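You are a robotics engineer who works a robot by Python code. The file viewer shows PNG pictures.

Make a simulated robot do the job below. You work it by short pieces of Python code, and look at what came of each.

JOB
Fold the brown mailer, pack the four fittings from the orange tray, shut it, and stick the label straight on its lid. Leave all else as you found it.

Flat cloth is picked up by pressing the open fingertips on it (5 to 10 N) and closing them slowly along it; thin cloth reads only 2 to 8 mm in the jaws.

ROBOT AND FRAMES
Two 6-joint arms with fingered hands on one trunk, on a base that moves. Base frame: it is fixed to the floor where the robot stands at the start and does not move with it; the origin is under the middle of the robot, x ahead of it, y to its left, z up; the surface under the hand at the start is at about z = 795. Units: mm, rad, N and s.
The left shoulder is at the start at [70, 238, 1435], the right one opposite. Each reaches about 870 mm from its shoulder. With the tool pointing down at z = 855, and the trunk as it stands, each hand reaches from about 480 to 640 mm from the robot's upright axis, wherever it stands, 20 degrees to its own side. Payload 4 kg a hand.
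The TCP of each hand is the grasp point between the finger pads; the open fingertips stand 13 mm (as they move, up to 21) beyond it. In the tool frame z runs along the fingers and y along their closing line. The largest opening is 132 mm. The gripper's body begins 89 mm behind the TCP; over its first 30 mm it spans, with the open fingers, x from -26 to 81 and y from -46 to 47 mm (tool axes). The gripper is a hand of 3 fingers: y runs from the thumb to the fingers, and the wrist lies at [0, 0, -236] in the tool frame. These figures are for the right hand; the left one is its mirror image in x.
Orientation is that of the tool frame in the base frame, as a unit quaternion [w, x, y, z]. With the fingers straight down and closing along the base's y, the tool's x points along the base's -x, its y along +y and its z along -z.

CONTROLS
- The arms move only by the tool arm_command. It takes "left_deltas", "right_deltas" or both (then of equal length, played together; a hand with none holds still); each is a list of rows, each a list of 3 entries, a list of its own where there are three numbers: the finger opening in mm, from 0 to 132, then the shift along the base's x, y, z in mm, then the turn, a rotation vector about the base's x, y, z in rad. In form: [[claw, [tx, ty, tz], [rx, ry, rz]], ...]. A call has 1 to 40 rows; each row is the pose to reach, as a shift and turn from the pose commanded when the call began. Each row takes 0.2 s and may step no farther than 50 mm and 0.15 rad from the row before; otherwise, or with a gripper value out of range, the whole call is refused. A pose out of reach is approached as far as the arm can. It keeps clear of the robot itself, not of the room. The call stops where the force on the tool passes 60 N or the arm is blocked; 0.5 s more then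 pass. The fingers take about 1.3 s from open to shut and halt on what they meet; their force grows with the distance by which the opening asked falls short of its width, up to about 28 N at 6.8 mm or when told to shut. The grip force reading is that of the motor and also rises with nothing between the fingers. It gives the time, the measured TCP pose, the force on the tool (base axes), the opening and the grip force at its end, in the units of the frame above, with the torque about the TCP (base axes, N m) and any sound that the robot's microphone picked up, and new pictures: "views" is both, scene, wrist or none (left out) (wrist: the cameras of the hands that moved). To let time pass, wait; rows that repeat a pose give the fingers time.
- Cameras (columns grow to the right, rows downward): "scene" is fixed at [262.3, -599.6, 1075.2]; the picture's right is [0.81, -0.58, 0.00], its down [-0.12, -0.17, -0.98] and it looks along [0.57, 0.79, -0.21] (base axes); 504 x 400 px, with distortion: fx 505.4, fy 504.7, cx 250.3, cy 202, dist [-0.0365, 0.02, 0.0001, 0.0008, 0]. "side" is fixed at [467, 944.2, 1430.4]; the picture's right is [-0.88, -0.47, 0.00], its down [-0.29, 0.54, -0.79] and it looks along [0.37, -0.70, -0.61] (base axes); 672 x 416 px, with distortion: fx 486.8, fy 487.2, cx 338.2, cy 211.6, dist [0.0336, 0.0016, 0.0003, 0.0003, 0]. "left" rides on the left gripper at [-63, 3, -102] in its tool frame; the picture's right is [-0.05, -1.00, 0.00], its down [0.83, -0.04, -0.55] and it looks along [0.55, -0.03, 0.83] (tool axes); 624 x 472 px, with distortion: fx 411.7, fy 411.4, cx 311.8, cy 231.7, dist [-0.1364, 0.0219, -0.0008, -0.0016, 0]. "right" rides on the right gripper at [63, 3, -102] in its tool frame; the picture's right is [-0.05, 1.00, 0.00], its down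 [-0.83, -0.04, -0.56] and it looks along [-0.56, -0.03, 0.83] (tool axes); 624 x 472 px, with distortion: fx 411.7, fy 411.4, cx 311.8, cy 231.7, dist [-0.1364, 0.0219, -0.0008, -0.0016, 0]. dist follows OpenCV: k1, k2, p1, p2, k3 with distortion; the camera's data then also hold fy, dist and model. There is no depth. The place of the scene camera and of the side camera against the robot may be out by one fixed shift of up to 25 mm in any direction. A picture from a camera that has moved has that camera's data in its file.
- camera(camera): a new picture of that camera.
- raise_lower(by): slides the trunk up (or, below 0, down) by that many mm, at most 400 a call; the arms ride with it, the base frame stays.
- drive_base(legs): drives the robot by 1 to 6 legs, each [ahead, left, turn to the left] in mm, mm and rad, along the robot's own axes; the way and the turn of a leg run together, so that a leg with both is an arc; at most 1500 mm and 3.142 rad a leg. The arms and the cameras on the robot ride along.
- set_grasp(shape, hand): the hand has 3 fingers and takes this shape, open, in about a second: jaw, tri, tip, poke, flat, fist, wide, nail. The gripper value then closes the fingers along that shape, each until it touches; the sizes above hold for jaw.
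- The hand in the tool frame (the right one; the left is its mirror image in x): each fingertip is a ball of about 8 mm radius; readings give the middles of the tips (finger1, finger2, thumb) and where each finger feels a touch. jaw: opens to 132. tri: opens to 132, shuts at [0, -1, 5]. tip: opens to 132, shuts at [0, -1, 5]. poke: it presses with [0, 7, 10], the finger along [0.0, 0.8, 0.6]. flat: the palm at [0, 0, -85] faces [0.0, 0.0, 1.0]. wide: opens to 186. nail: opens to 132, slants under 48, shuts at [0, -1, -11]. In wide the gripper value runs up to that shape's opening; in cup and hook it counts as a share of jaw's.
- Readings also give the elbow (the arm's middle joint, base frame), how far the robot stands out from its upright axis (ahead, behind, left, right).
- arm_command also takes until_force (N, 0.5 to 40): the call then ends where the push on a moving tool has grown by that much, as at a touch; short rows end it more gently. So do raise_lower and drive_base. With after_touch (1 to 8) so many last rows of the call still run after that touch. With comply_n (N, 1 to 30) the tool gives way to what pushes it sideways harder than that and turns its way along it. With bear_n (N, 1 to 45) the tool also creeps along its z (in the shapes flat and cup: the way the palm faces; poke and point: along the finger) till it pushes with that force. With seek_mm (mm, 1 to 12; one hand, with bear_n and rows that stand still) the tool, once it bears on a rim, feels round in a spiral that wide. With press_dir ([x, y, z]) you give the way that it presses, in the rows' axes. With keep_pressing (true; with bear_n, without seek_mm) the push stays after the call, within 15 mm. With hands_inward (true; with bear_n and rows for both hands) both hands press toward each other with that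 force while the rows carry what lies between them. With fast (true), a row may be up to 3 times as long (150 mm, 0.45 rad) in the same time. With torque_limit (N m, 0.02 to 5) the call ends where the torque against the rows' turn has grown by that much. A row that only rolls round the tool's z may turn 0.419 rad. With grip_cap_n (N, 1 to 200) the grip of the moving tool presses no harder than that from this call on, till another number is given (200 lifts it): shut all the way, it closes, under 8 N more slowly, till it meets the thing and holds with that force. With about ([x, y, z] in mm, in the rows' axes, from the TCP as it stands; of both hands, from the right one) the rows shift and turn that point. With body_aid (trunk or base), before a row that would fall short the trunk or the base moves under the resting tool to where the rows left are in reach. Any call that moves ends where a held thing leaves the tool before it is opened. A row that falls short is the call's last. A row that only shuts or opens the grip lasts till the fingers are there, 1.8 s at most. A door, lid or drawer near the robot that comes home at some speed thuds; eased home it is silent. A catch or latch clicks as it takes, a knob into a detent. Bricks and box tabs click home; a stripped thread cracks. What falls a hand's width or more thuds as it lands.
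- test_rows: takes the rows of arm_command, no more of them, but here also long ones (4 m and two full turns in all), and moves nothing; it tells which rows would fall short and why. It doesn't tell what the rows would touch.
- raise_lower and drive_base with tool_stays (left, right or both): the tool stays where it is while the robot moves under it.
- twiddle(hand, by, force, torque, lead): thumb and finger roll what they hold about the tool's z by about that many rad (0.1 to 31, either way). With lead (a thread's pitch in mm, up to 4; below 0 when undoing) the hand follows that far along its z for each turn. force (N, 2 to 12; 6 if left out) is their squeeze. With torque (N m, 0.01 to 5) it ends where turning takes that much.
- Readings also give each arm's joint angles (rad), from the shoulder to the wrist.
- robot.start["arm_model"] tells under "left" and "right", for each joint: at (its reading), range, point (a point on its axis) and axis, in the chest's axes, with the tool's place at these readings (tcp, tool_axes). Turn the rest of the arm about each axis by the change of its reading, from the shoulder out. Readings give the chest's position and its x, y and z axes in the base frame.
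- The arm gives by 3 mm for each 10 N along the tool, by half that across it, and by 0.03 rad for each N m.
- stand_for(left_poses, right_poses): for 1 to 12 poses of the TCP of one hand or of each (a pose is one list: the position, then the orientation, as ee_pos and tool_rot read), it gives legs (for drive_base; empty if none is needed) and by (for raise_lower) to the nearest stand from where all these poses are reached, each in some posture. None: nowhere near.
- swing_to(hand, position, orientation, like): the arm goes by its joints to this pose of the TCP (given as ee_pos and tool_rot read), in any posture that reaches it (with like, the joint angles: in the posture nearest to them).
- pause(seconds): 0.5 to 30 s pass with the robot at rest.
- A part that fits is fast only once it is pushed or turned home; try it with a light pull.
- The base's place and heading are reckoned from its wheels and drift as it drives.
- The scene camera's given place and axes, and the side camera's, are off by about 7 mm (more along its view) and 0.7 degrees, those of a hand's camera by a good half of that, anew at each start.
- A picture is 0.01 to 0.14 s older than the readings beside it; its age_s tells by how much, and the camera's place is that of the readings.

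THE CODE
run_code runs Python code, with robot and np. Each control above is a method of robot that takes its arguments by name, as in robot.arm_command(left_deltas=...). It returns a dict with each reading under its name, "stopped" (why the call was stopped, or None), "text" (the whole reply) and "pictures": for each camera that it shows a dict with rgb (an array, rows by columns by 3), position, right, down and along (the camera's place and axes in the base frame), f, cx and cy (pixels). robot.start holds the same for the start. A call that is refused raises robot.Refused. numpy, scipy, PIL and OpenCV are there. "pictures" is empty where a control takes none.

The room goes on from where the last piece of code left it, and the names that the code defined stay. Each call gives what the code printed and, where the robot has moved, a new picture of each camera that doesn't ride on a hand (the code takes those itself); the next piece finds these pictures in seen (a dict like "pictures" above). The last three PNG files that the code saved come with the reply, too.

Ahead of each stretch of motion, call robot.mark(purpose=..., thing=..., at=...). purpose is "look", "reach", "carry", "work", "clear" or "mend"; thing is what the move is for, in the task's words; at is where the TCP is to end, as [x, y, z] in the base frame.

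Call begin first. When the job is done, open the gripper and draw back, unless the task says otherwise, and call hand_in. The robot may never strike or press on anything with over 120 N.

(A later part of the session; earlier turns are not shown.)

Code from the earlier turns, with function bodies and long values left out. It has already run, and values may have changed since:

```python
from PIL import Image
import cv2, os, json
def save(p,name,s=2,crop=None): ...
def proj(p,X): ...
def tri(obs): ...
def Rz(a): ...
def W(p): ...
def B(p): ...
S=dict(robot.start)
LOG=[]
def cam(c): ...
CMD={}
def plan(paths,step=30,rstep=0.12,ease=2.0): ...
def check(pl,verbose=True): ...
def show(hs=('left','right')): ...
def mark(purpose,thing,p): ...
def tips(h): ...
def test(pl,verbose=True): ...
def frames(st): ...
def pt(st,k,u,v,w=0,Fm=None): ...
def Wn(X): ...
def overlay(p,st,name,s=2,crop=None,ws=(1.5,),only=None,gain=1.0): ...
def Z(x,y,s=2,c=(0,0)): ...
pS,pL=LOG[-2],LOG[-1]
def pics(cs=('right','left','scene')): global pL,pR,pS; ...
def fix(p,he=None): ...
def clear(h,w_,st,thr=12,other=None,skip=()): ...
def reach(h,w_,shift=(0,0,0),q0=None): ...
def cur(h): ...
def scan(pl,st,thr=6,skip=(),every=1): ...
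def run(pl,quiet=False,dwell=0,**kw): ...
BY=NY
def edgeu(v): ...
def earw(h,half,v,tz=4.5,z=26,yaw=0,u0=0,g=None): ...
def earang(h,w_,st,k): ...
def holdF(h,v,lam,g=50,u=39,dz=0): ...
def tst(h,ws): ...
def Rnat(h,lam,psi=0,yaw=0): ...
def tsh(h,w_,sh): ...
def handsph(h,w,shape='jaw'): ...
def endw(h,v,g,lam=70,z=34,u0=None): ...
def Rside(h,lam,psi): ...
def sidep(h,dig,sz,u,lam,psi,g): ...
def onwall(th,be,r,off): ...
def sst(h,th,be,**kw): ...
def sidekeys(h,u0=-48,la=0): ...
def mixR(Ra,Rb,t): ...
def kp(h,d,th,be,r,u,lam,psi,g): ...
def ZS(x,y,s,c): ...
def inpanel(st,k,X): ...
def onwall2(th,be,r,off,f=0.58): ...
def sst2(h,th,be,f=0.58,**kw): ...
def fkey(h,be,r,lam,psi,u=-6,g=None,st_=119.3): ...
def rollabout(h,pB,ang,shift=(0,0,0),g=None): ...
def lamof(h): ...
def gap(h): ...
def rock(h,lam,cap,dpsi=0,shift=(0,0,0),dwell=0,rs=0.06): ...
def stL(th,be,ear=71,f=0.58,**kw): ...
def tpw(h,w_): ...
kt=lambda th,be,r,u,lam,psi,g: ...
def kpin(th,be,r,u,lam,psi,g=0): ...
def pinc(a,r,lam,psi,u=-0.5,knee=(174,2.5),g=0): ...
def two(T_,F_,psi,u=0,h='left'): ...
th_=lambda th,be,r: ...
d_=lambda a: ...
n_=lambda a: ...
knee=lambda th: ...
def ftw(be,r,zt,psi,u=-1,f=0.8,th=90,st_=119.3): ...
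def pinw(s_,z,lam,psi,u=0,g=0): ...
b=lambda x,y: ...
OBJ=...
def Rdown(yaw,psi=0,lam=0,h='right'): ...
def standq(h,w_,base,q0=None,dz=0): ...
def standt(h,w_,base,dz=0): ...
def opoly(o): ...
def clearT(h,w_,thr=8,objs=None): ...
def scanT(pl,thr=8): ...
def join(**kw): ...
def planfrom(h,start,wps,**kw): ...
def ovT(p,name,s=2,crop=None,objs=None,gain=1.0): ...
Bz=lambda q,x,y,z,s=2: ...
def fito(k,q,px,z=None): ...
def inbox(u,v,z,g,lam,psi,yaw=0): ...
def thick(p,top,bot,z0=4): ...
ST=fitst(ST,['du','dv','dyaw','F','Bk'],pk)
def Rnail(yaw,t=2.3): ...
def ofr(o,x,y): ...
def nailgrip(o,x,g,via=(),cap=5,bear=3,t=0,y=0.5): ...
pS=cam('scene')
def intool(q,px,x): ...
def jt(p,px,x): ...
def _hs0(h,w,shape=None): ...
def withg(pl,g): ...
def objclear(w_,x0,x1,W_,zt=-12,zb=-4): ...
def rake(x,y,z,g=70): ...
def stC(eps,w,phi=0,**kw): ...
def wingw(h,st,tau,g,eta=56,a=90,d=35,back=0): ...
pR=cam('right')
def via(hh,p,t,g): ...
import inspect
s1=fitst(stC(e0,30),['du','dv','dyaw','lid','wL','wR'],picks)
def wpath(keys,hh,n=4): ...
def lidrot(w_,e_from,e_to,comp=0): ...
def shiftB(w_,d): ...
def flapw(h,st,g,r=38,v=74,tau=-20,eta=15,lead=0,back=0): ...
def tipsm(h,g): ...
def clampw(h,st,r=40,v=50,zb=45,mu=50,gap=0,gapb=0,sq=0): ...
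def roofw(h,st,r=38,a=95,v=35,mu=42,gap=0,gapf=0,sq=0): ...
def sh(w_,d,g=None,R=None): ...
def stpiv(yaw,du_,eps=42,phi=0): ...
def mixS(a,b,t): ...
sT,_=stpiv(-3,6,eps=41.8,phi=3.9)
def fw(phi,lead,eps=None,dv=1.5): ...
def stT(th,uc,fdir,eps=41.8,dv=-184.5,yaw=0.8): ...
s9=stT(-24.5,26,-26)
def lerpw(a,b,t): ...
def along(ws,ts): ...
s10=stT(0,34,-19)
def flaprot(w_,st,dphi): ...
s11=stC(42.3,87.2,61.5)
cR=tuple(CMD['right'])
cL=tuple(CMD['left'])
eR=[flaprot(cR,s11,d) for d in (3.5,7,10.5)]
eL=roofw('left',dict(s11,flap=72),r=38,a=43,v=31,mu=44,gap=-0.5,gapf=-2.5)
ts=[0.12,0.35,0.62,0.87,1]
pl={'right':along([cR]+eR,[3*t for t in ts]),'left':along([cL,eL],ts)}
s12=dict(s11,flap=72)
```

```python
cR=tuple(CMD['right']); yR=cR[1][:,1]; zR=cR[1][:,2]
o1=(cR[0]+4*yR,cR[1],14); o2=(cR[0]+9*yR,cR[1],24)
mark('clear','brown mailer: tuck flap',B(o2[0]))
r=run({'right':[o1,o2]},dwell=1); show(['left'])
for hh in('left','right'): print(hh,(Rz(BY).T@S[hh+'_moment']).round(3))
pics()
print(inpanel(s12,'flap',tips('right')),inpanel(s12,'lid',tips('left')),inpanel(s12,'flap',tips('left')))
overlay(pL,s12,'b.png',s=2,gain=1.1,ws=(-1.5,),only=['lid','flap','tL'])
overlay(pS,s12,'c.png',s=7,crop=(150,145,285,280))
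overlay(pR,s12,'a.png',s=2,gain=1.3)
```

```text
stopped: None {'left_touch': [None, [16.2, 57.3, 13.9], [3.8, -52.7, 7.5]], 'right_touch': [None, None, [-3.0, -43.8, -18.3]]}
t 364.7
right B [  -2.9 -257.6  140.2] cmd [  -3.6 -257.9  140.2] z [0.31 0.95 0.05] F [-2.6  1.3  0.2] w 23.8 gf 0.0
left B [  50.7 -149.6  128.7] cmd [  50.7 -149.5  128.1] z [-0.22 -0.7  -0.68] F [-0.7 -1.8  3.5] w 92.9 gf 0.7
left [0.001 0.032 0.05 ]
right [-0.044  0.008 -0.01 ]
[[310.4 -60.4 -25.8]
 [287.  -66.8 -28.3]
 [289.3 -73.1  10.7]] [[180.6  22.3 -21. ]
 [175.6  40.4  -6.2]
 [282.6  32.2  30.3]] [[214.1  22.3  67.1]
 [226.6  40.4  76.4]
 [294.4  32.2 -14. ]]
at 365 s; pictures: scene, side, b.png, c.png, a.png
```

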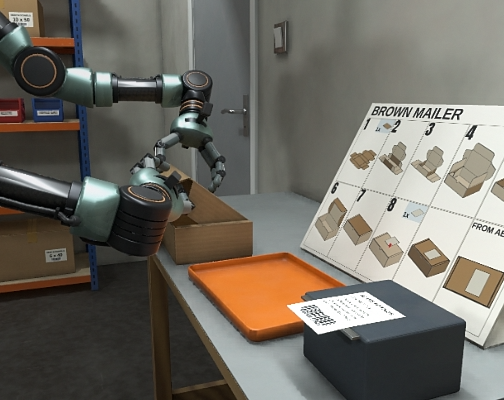

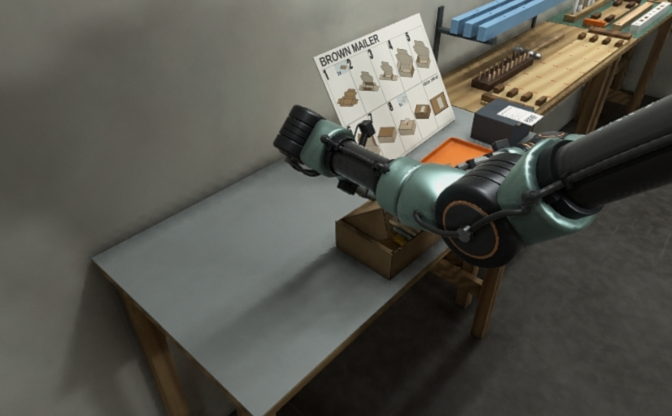

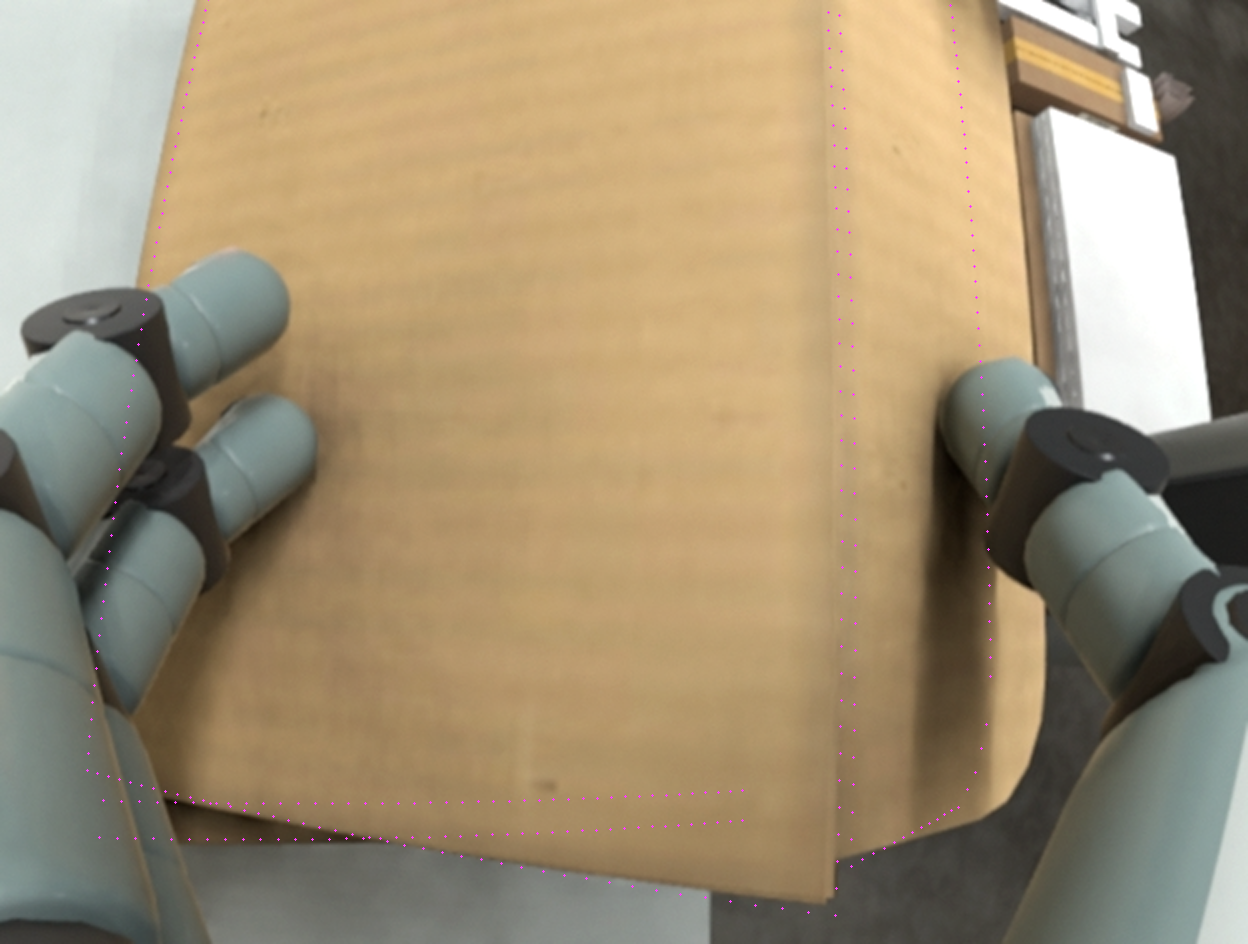

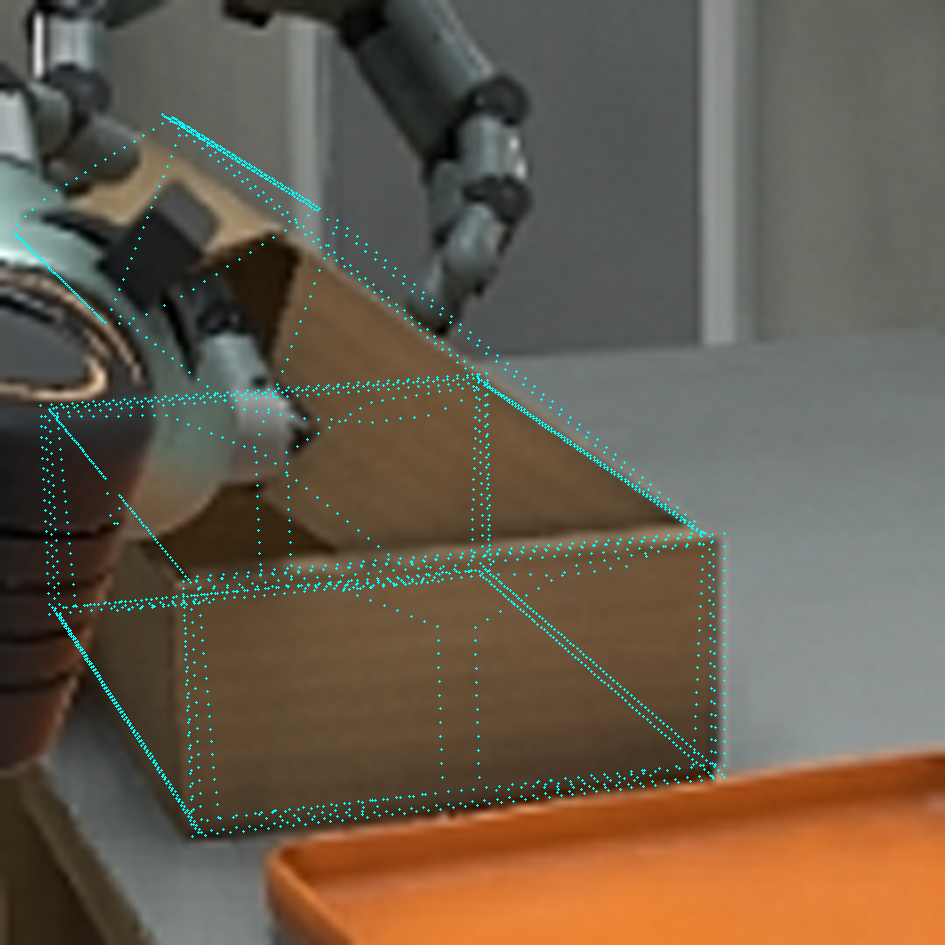

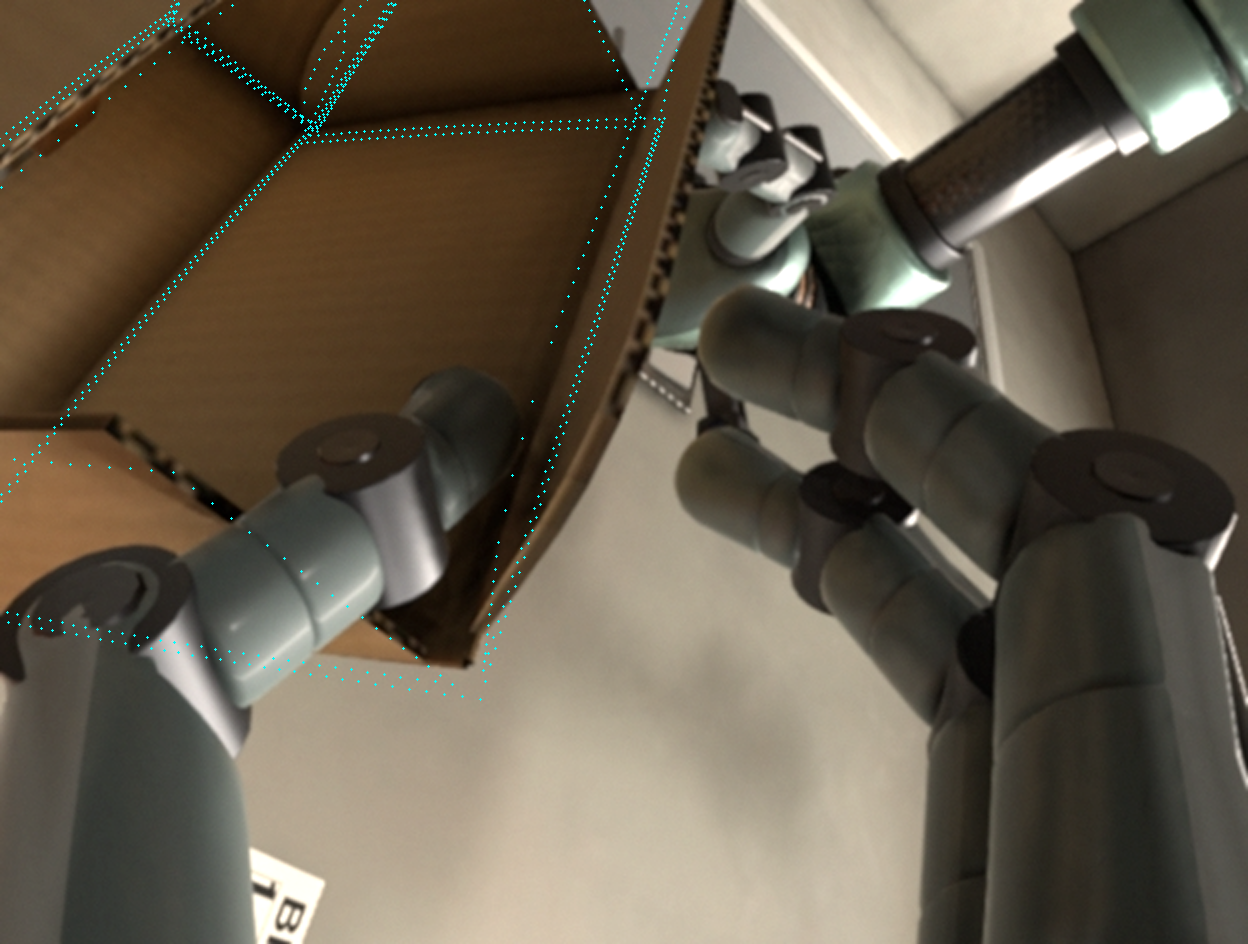

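```python
s13=stC(40,87.2,57,du=63.5)
print(inpanel(s13,'flap',tips('right')),inpanel(s13,'lid',tips('left')),inpanel(s13,'flap',tips('left')))
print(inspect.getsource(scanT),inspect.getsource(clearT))
cR=tuple(CMD['right']); yR=cR[1][:,1]; zR=cR[1][:,2]
fin=endw('right',91,165,lam=62,z=40); preS=(fin[0]-fin[1][:,2]*52,fin[1],110)
print(B(fin[0]),reach('right',fin,q0=[0.3,0.1,0,1,1.3,-1.4,-0.5]),clear('right',fin,s13,12,cur('left')),clear('right',(fin[0],fin[1],136),stC(22,87,104),12))
wR_=[(cR[0]+3*yR-14*zR,cR[1],24),(cR[0]+4*yR-46*zR,cR[1],26),sh(cR,(-2,-72,-12),40,mixR(cR[1],preS[1],0.15)),sh(preS,(-32,-16,30),75,mixR(cR[1],preS[1],0.55)),preS]
pl=plan({'right':wR_},step=[10,20,25,25,25],rstep=0.135,ease=1.5)
check(pl); print(test(pl)); scanT(pl,s13) if False else None
for i,w_ in enumerate(pl['right']): print(i,B(w_[0]).round(1),round(w_[2]),clear('right',w_,s13,12,cur('left')))
print(clear('right',(preS[0],preS[1],186),s13,15))
```

```text
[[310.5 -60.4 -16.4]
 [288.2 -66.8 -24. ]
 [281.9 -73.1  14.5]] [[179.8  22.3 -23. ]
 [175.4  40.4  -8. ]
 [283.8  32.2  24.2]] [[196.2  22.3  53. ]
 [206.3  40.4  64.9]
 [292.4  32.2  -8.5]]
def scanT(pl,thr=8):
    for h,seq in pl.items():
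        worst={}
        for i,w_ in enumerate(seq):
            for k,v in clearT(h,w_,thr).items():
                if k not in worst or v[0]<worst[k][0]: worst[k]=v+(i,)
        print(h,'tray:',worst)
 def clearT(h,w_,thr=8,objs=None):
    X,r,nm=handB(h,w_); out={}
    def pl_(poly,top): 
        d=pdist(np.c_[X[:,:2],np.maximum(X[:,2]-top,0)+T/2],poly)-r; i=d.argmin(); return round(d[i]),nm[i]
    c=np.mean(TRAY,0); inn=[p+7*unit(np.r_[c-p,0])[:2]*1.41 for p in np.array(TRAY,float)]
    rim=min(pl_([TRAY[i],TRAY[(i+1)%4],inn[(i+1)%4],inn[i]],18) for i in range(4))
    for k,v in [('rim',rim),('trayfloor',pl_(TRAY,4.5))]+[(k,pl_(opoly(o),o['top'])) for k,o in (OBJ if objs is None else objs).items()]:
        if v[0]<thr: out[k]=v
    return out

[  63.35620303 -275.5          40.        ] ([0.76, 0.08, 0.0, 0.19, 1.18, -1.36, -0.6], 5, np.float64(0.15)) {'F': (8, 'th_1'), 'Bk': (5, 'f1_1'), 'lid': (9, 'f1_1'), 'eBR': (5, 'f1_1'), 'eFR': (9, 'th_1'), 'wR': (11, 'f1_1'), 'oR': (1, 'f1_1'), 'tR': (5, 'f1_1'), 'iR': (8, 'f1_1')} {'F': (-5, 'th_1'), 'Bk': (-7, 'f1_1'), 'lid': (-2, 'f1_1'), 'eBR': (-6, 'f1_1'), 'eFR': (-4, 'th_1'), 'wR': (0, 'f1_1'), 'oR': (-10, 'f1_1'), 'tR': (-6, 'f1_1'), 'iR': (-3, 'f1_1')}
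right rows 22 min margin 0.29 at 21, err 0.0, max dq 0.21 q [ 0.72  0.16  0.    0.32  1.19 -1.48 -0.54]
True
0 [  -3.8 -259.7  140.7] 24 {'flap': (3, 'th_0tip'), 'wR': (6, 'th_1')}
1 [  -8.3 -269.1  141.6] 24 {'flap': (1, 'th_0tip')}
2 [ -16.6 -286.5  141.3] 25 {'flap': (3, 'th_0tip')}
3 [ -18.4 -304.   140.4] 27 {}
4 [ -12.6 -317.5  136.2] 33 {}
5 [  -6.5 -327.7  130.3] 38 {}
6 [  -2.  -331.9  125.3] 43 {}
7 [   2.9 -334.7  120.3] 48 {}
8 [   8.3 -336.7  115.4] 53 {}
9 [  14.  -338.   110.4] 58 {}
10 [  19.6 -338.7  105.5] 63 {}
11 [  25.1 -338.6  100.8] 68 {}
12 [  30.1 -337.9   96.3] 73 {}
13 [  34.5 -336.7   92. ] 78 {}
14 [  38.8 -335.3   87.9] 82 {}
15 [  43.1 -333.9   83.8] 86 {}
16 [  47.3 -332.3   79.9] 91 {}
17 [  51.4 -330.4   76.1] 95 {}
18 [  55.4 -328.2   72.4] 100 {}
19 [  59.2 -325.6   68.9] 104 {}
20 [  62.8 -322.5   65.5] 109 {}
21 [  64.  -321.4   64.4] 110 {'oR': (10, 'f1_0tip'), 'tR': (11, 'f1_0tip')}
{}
at 365 s; pictures: scene, side
```

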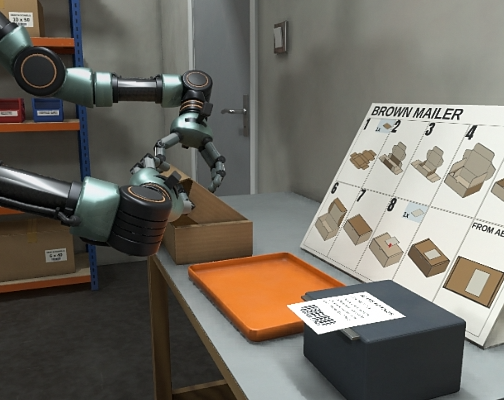

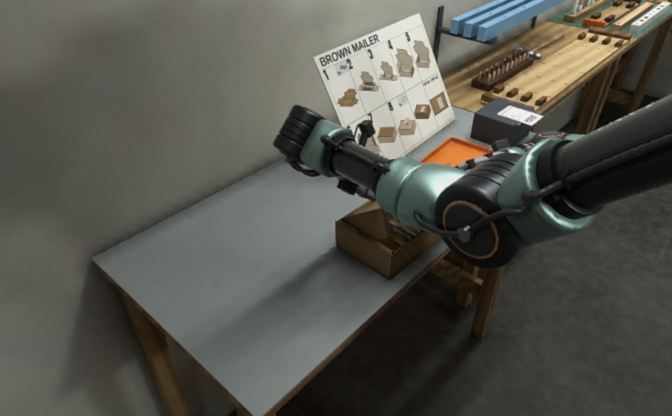

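```python
import linecache
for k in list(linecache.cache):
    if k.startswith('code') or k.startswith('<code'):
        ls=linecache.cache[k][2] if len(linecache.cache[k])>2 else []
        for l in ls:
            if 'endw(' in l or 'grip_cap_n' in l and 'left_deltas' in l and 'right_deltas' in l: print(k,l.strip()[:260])
x,y,hd=S['robot x, y, heading']; bp=B([x,y,0]); base0=(bp[0],bp[1],np.degrees(hd-BY))
for v,lam,z,yaw in ((99,62,42,0),(99,50,44,0),(99,40,48,0),(99,62,42,-6),(99,45,46,-6)):
    f_=endw('right',v,137,lam=lam,z=z); f_=(f_[0],Rz(np.radians(yaw))@f_[1],f_[2])
    print(v,lam,z,yaw,reach('right',f_,q0=[0.3,0.1,0,1,1.3,-1.4,-0.5]),tst('right',[f_])[:60],clear('right',f_,s13,5,cur('left')),clearT('right',f_,12,{}))
```

```text
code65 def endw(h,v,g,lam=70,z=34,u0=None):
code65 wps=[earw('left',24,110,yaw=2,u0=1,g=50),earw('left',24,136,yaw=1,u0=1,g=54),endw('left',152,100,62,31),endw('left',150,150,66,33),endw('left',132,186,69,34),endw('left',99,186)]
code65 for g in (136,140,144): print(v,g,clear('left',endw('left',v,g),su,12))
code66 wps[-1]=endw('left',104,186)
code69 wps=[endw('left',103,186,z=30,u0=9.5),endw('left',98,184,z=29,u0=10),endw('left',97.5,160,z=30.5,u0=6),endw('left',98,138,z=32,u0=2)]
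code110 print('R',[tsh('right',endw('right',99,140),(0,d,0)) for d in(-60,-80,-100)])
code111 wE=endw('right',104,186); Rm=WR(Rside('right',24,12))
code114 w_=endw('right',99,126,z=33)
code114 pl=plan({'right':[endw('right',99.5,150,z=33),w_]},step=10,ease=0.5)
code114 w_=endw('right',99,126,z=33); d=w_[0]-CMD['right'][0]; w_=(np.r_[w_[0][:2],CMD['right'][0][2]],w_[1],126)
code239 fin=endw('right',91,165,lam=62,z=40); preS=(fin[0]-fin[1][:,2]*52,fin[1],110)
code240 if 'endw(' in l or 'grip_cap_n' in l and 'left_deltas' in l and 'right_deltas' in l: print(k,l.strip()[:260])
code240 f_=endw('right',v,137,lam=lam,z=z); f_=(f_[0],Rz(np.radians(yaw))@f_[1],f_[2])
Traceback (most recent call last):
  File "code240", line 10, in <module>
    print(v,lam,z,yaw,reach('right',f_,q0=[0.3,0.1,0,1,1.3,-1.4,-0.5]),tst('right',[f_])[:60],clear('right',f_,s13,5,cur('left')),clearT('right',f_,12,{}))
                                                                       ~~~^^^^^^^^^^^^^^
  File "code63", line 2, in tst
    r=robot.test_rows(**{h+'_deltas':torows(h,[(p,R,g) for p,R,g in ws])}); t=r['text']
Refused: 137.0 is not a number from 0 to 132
at 365 s; pictures: none, as the robot has not moved
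```

```python
for v,lam,z,yaw in ((99,69,35,0),(99,62,42,0),(99,50,46,0),(99,62,42,-6),(99,50,46,-6)):
    f_=endw('right',v,137,lam=lam,z=z); f_=(f_[0],Rz(np.radians(yaw))@f_[1],f_[2])
    print(v,lam,z,yaw,reach('right',f_,q0=[0.3,0.1,0,1,1.3,-1.4,-0.5]),tst('right',[(f_[0],f_[1],130)])[:60],clear('right',f_,s13,3,cur('left')),clearT('right',f_,12,{}))
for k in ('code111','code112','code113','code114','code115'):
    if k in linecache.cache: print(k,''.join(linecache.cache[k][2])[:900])
```

```text
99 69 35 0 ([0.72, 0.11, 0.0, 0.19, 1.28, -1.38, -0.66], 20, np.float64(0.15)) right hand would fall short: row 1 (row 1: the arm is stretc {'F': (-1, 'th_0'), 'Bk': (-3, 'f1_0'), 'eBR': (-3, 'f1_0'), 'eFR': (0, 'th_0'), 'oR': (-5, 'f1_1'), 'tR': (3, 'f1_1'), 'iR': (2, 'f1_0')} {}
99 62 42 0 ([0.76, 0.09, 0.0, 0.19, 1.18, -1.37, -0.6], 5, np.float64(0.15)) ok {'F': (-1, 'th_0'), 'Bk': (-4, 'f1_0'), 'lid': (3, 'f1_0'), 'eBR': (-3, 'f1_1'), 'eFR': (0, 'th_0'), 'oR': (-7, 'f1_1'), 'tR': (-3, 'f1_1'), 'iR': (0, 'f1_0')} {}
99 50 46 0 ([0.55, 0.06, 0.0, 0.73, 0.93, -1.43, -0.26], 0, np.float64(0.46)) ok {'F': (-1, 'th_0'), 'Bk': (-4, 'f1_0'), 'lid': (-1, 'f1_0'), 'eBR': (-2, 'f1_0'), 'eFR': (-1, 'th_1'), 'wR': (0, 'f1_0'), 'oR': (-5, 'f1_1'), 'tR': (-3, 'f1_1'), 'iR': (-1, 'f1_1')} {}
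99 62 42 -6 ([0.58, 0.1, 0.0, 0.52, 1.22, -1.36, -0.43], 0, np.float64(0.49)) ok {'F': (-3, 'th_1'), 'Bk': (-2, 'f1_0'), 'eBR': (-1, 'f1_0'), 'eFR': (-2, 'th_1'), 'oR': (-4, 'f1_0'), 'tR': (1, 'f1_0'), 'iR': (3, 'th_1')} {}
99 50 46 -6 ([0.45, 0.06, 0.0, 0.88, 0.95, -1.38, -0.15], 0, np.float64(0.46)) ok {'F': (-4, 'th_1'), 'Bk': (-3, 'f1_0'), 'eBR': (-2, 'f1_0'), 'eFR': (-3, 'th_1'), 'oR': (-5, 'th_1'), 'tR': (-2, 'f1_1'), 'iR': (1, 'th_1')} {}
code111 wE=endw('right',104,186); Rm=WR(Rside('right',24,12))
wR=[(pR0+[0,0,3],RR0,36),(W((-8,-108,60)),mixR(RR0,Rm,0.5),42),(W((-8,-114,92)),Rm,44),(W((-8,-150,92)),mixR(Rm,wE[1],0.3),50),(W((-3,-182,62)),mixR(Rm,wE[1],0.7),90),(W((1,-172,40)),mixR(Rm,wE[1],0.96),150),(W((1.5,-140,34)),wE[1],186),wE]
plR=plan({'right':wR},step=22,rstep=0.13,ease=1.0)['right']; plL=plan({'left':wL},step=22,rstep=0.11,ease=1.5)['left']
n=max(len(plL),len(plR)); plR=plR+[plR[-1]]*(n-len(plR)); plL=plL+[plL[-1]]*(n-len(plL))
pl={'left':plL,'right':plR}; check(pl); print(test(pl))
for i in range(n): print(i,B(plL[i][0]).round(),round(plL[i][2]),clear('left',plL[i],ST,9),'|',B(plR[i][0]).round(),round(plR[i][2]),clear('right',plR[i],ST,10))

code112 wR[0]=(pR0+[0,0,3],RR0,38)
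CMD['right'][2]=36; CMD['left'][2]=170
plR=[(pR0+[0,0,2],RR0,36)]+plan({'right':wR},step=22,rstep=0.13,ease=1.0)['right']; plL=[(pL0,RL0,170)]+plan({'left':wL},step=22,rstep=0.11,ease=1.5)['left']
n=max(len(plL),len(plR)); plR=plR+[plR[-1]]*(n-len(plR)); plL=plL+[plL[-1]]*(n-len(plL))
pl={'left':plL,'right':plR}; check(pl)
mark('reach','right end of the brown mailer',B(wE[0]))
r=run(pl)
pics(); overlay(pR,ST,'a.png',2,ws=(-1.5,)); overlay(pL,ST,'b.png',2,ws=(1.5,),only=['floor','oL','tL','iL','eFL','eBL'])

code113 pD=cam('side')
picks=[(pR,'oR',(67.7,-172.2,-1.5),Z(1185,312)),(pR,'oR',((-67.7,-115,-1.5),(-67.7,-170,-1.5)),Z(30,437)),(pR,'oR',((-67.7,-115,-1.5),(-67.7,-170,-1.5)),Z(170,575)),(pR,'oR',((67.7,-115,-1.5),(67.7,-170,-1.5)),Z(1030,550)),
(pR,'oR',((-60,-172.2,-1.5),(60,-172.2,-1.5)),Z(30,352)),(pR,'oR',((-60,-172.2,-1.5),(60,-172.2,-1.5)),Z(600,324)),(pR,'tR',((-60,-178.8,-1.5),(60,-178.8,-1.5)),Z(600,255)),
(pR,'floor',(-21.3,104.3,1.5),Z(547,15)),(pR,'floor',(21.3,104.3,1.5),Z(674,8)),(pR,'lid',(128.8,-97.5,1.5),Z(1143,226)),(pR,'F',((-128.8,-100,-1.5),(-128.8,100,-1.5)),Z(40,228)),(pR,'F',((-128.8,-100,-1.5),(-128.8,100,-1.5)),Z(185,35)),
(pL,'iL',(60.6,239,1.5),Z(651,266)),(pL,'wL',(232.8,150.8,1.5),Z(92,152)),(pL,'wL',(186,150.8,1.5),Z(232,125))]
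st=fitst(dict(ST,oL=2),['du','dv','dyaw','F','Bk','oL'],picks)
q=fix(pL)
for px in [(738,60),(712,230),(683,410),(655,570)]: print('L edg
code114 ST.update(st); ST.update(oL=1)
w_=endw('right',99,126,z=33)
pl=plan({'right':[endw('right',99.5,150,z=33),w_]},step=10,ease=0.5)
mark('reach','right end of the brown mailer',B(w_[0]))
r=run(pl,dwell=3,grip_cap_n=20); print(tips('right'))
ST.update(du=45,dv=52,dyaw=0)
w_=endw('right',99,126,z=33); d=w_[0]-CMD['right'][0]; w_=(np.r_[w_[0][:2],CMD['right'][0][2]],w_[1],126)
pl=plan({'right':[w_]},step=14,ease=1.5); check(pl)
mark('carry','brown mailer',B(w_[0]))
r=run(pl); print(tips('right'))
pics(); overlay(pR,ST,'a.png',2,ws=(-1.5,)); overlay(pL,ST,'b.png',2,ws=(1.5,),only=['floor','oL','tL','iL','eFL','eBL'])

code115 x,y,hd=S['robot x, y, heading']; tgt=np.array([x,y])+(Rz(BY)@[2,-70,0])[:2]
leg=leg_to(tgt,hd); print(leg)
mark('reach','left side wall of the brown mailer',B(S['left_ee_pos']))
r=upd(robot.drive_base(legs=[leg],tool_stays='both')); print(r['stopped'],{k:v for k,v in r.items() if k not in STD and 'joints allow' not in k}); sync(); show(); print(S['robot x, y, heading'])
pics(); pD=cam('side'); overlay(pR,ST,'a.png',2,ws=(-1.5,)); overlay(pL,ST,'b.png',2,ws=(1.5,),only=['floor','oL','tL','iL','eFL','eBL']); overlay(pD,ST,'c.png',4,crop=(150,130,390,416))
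at 365 s; pictures: scene, side
```

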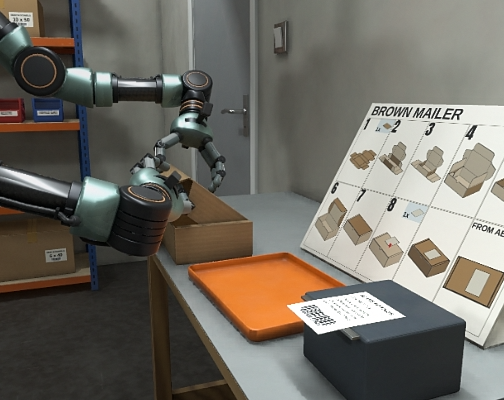

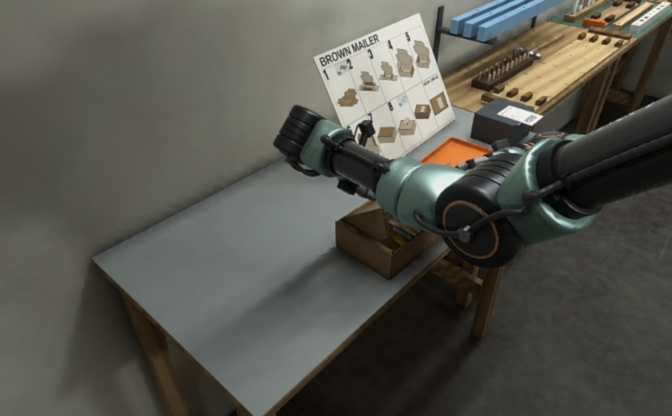

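```python
def endy(v,g,back=0,lam=58,z=38,yaw=-4):
    f_=endw('right',v,g,lam=lam,z=z); R=Rz(np.radians(yaw))@f_[1]; return (f_[0]-R[:,2]*back,R,g)
print(reach('right',endy(99,137),q0=[0.3,0.1,0,1,1.3,-1.4,-0.5]),clear('right',endy(99,137),s13,3),clearT('right',endy(99,186),15,{}))
preS=endy(99,125,back=50)
wR_=[(cR[0]+1*yR-14*zR,cR[1],24),(cR[0]+1*yR-46*zR,cR[1],26),sh(cR,(-2,-72,-12),40,mixR(cR[1],preS[1],0.15)),sh(preS,(-30,-14,30),80,mixR(cR[1],preS[1],0.55)),preS]
pl=plan({'right':wR_},step=[10,20,25,25,25],rstep=0.135,ease=1.5)
check(pl); scan(pl,s13,thr=8); scanT(pl,15) if False else None
print(clear('right',(preS[0],preS[1],186),s13,15),clearT('right',(preS[0],preS[1],186),20,{}))
mark('reach','brown mailer: right end',B(preS[0]))
r=run(pl); show(['left'])
pics()
overlay(pL,s13,'b.png',s=2,gain=1.1,ws=(-1.5,),only=['lid','flap','tL'])
overlay(pS,s13,'c.png',s=7,crop=(140,145,275,280))
overlay(pR,s13,'a.png',s=2,gain=1.3)
```

```text
([0.58, 0.09, 0.0, 0.55, 1.13, -1.37, -0.39], 0, np.float64(0.49)) {'F': (-2, 'th_1'), 'Bk': (-3, 'f1_0'), 'eBR': (-2, 'f1_0'), 'eFR': (-2, 'th_1'), 'oR': (-5, 'f1_0'), 'tR': (0, 'f1_1'), 'iR': (2, 'f1_0')} {}
right rows 22 min margin 0.29 at 2, err 0.0, max dq 0.16 q [ 0.51  0.17  0.    0.74  1.17 -1.47 -0.3 ]
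right clear: {'flap': (3, 'th_0tip', 1), 'wR': (6, 'th_1', 0)}
{} {}
stopped: None {'left_touch': [None, [15.8, 57.1, 14.4], [4.2, -54.0, 8.7]]}
t 369.7
right B [  58.4 -325.9   63.6] cmd [  61.  -325.8   64.5] z [ 0.05  0.85 -0.53] F [-0.6 -0.3  0.1] w 123.1 gf 0.0
left B [  50.6 -149.5  128.3] cmd [  50.7 -149.8  127.7] z [-0.22 -0.7  -0.68] F [-0.9  0.3  2.7] w 93.0 gf 0.5
at 370 s; pictures: scene, side, b.png, c.png, a.png
```

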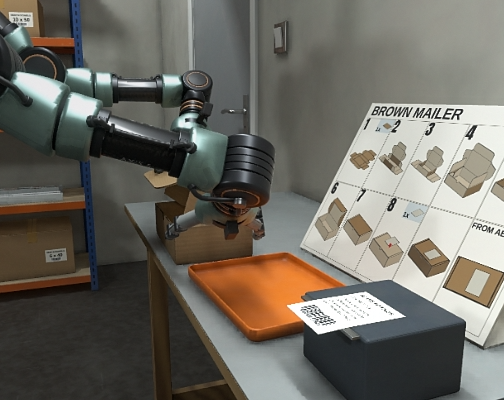

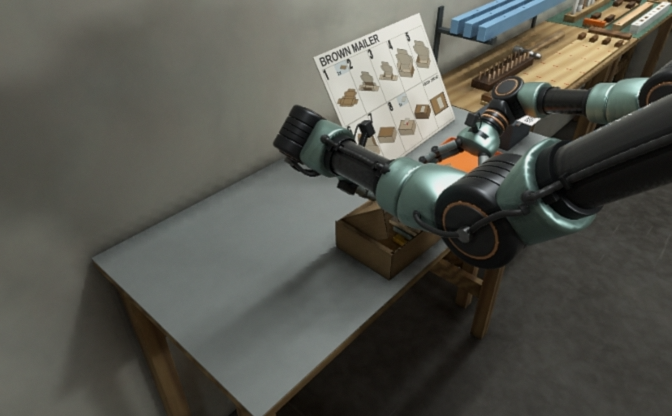

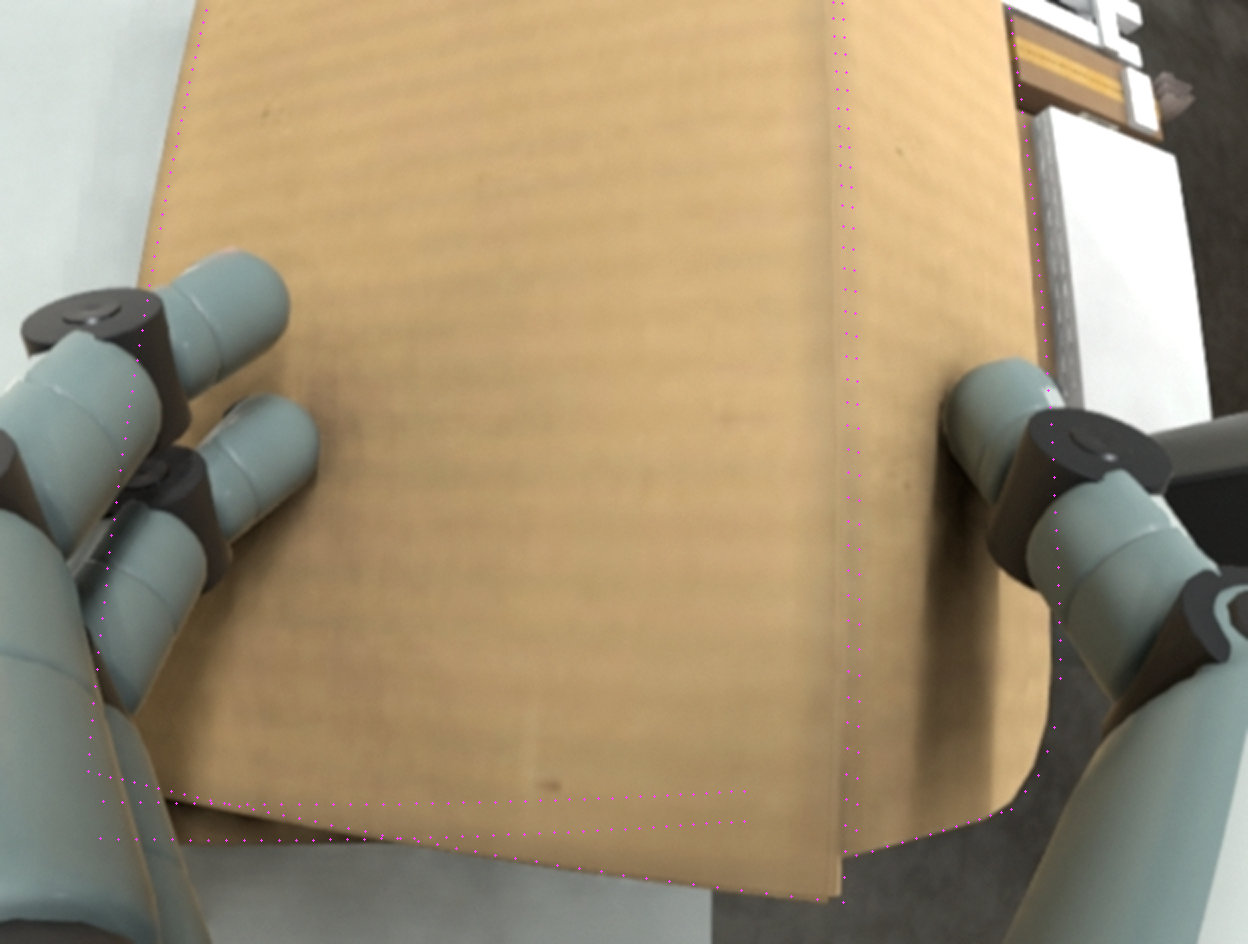

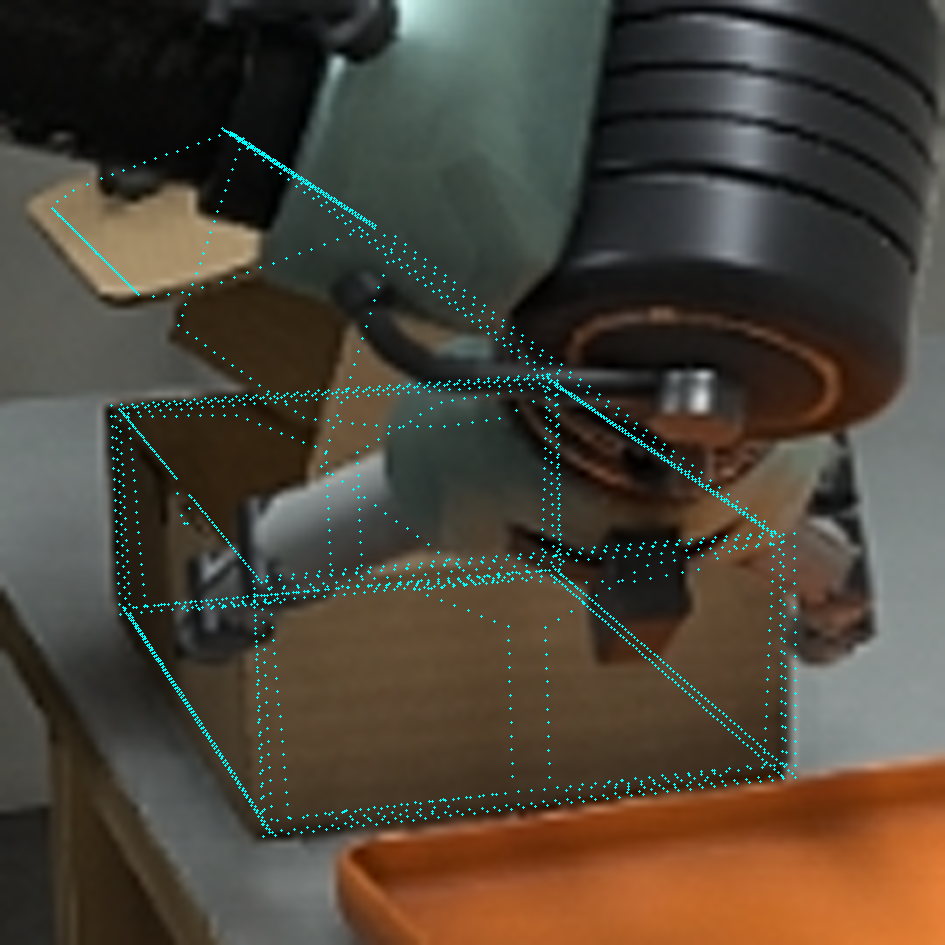

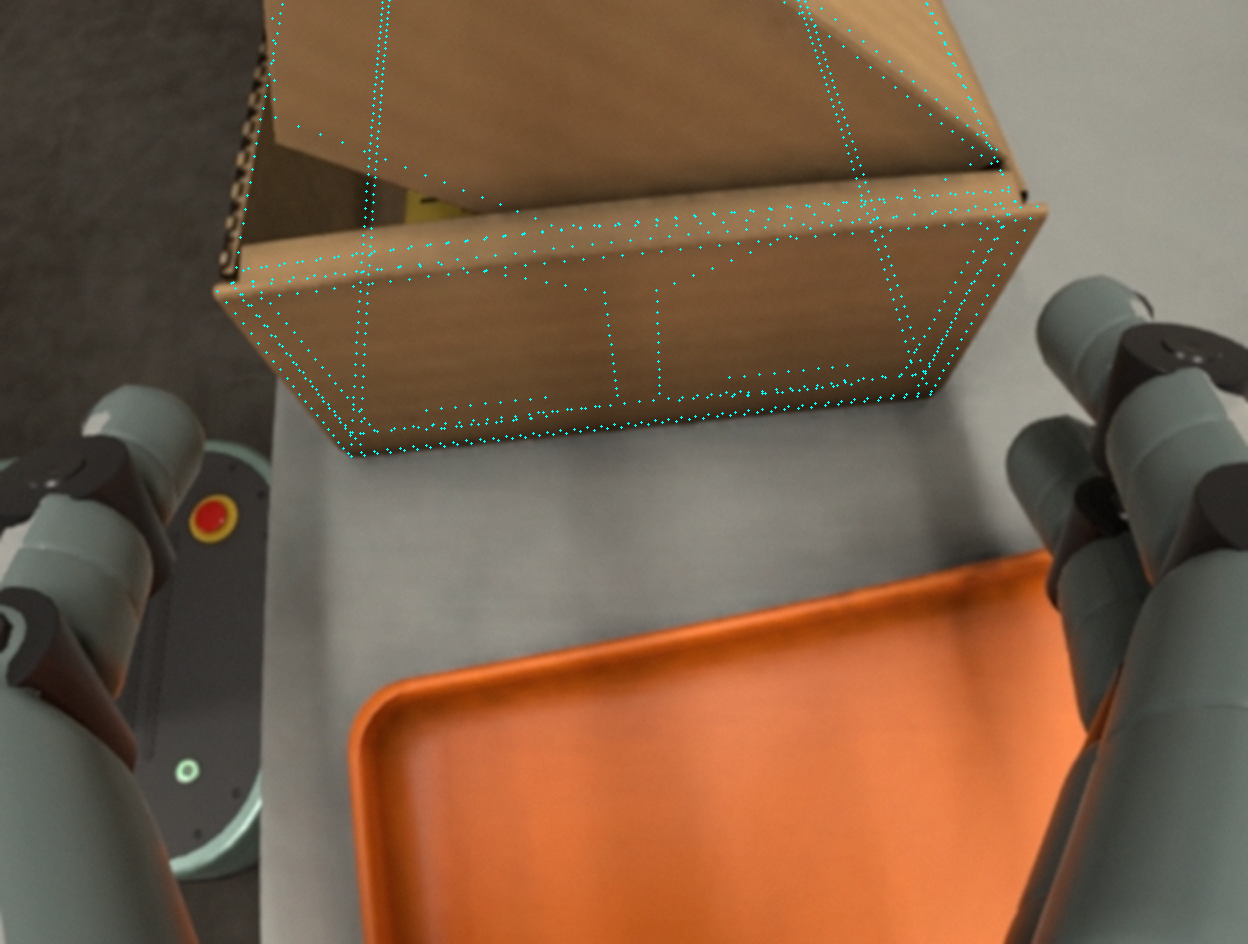

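```python
def inb(st,X): R,t=frames(st)['floor']; return (R.T@(np.asarray(X)-t)).round(1)
q=fix(pR)
for z in (8,12,16): print(z,inb(s13,Bz(q,407,195,z)),inb(s13,Bz(q,405,220,z)))
Rs=[p for p in LOG if p['name']=='right']
print([ (i,p['S']['time_s']) for i,p in enumerate(Rs)][-14:])
pD=cam('side'); overlay(pD,s13,'a.png',s=8,crop=(340,185,460,285),gain=1.8,only=['floor','F'],ws=(1.5,))
save(pR,'b.png',s=6,crop=(100,40,300,160))
print({k:v for k,v in OBJ.items()})
```

```text
8 [-53.5 -37.4   6.5] [-53.8 -45.9   6.5]
12 [-52.4 -41.3  10.5] [-52.6 -49.6  10.5]
16 [-51.1 -45.1  14.5] [-51.3 -53.2  14.5]
[(104, 338.6), (105, 339.5), (106, 341.8), (107, 345.5), (108, 347.8), (109, 350.1), (110, 351.4), (111, 355.9), (112, 355.9), (113, 358.7), (114, 362.0), (115, 363.7), (116, 364.7), (117, 369.7)]
{}
at 370 s; pictures: a.png, b.png
```

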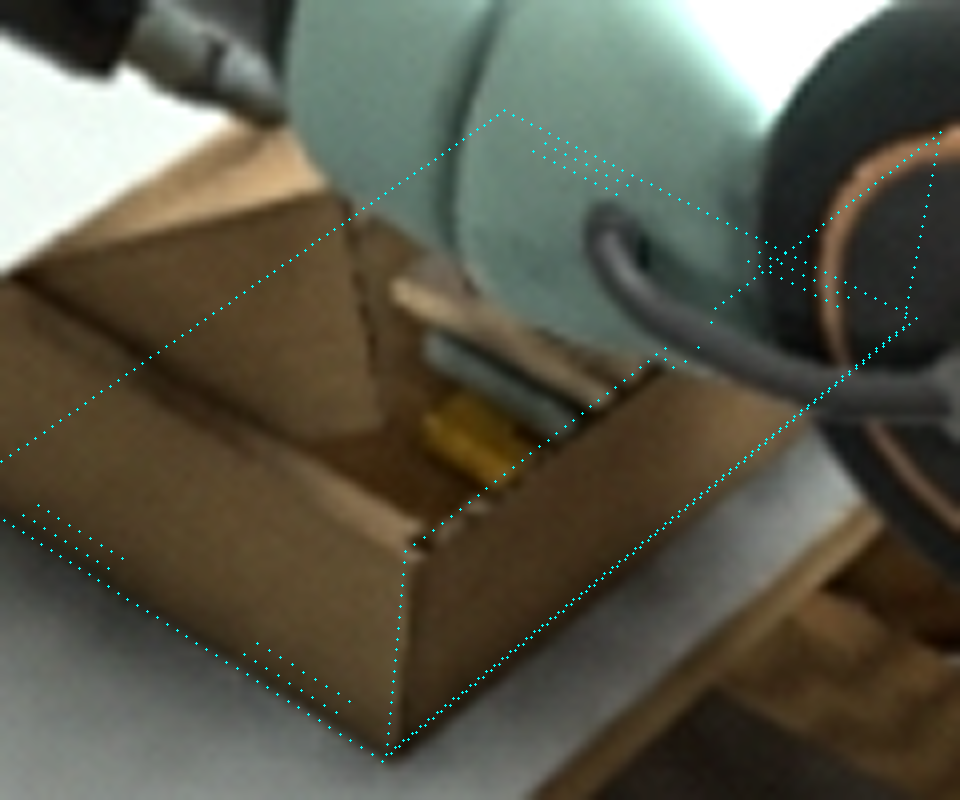

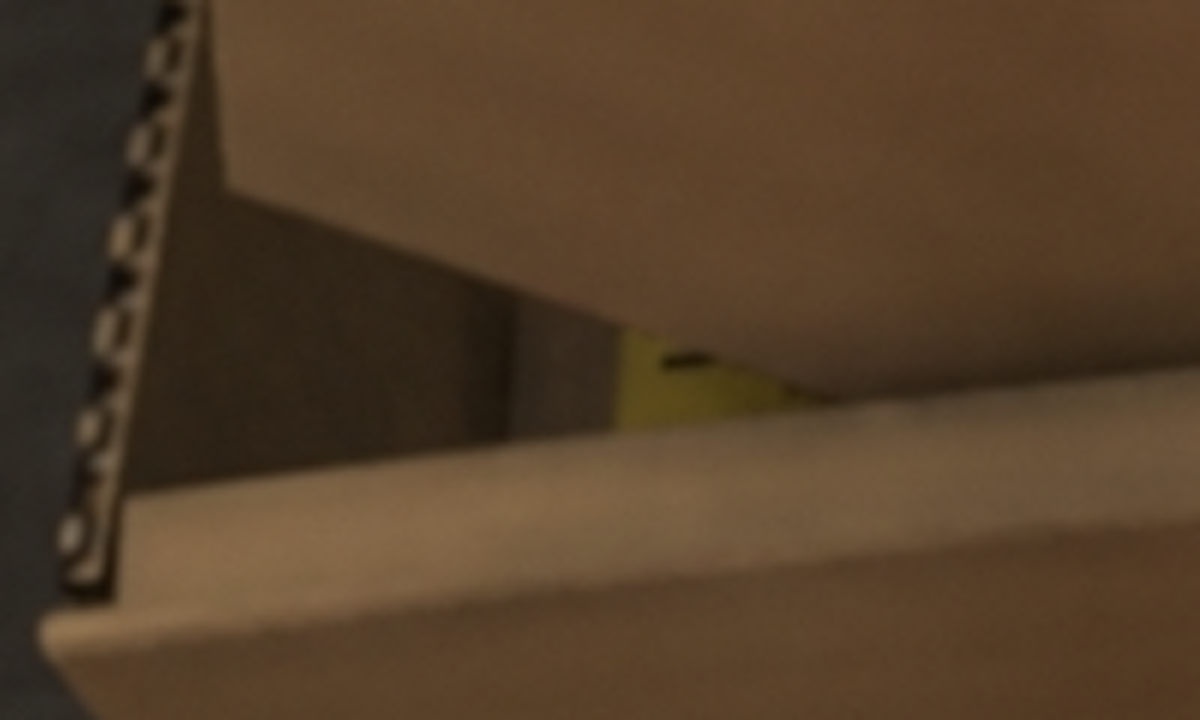

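```python
Ls=[p for p in LOG if p['name']=='left']
pl0=[p for p in Ls if abs(p['S']['time_s']-324.3)<0.2][0]; pr0=[p for p in Rs if abs(p['S']['time_s']-324.3)<0.2][0]
pts={}
for n_,a,b in (('waxBR',(1052,105),(283,243)),('waxBL',(1013,150),(240,192)),('waxFL',(1200,310),(55,350)),('waxFR',(1243,262),(97,398)),('plBR',(1038,97),(312,247)),('plBL',(980,170),(248,178))):
    X,e=tri([(fix(pl0),Z(*a)),(fix(pr0),Z(*b))]); pts[n_]=inb(s1,B(X)); print(n_,pts[n_],np.round(e,1))
def ovp(p,st,crop,s=4,gain=2.0,shift=0):
    a=np.clip(np.asarray(p['rgb'])*gain,0,255).astype(np.uint8); im=np.ascontiguousarray(cv2.resize(a[crop[1]:crop[3],crop[0]:crop[2]],None,fx=s,fy=s,interpolation=cv2.INTER_CUBIC))
    for k,v in pts.items():
        uv=(proj(fix(p),Wn(pt(st,'floor',*(v+[shift,0,0]))))-crop[:2]+0.5)*s-0.5
        cv2.drawMarker(im,(int(uv[0]),int(uv[1])),(0,255,255) if k[0]=='w' else (255,0,255),cv2.MARKER_CROSS,12,1)
    return im
ims=[ovp(Rs[108],stC(41.8,87.2,27,du=sT['du'],dv=sT['dv'],dyaw=sT['dyaw']),(0,130,160,290)),ovp(Rs[113],s9,(0,80,160,240)),ovp(Rs[114],s11,(0,20,160,180))]
Image.fromarray(np.hstack(ims)).save('a.png')
```

```text
waxBR [ 24.9 -24.3  35.3] [1.1 1.1]
waxBL [25.1 -4.3 36.5] [1.3 1.3]
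waxFL [-45.9  -4.5  38. ] [0.8 0.8]
waxFR [-45.9 -24.3  39.2] [0.4 0.4]
plBR [ 29.9 -27.9  28.4] [0.7 0.7]
plBL [28.8  2.3 27.4] [1. 1.]
at 370 s; pictures: a.png
```

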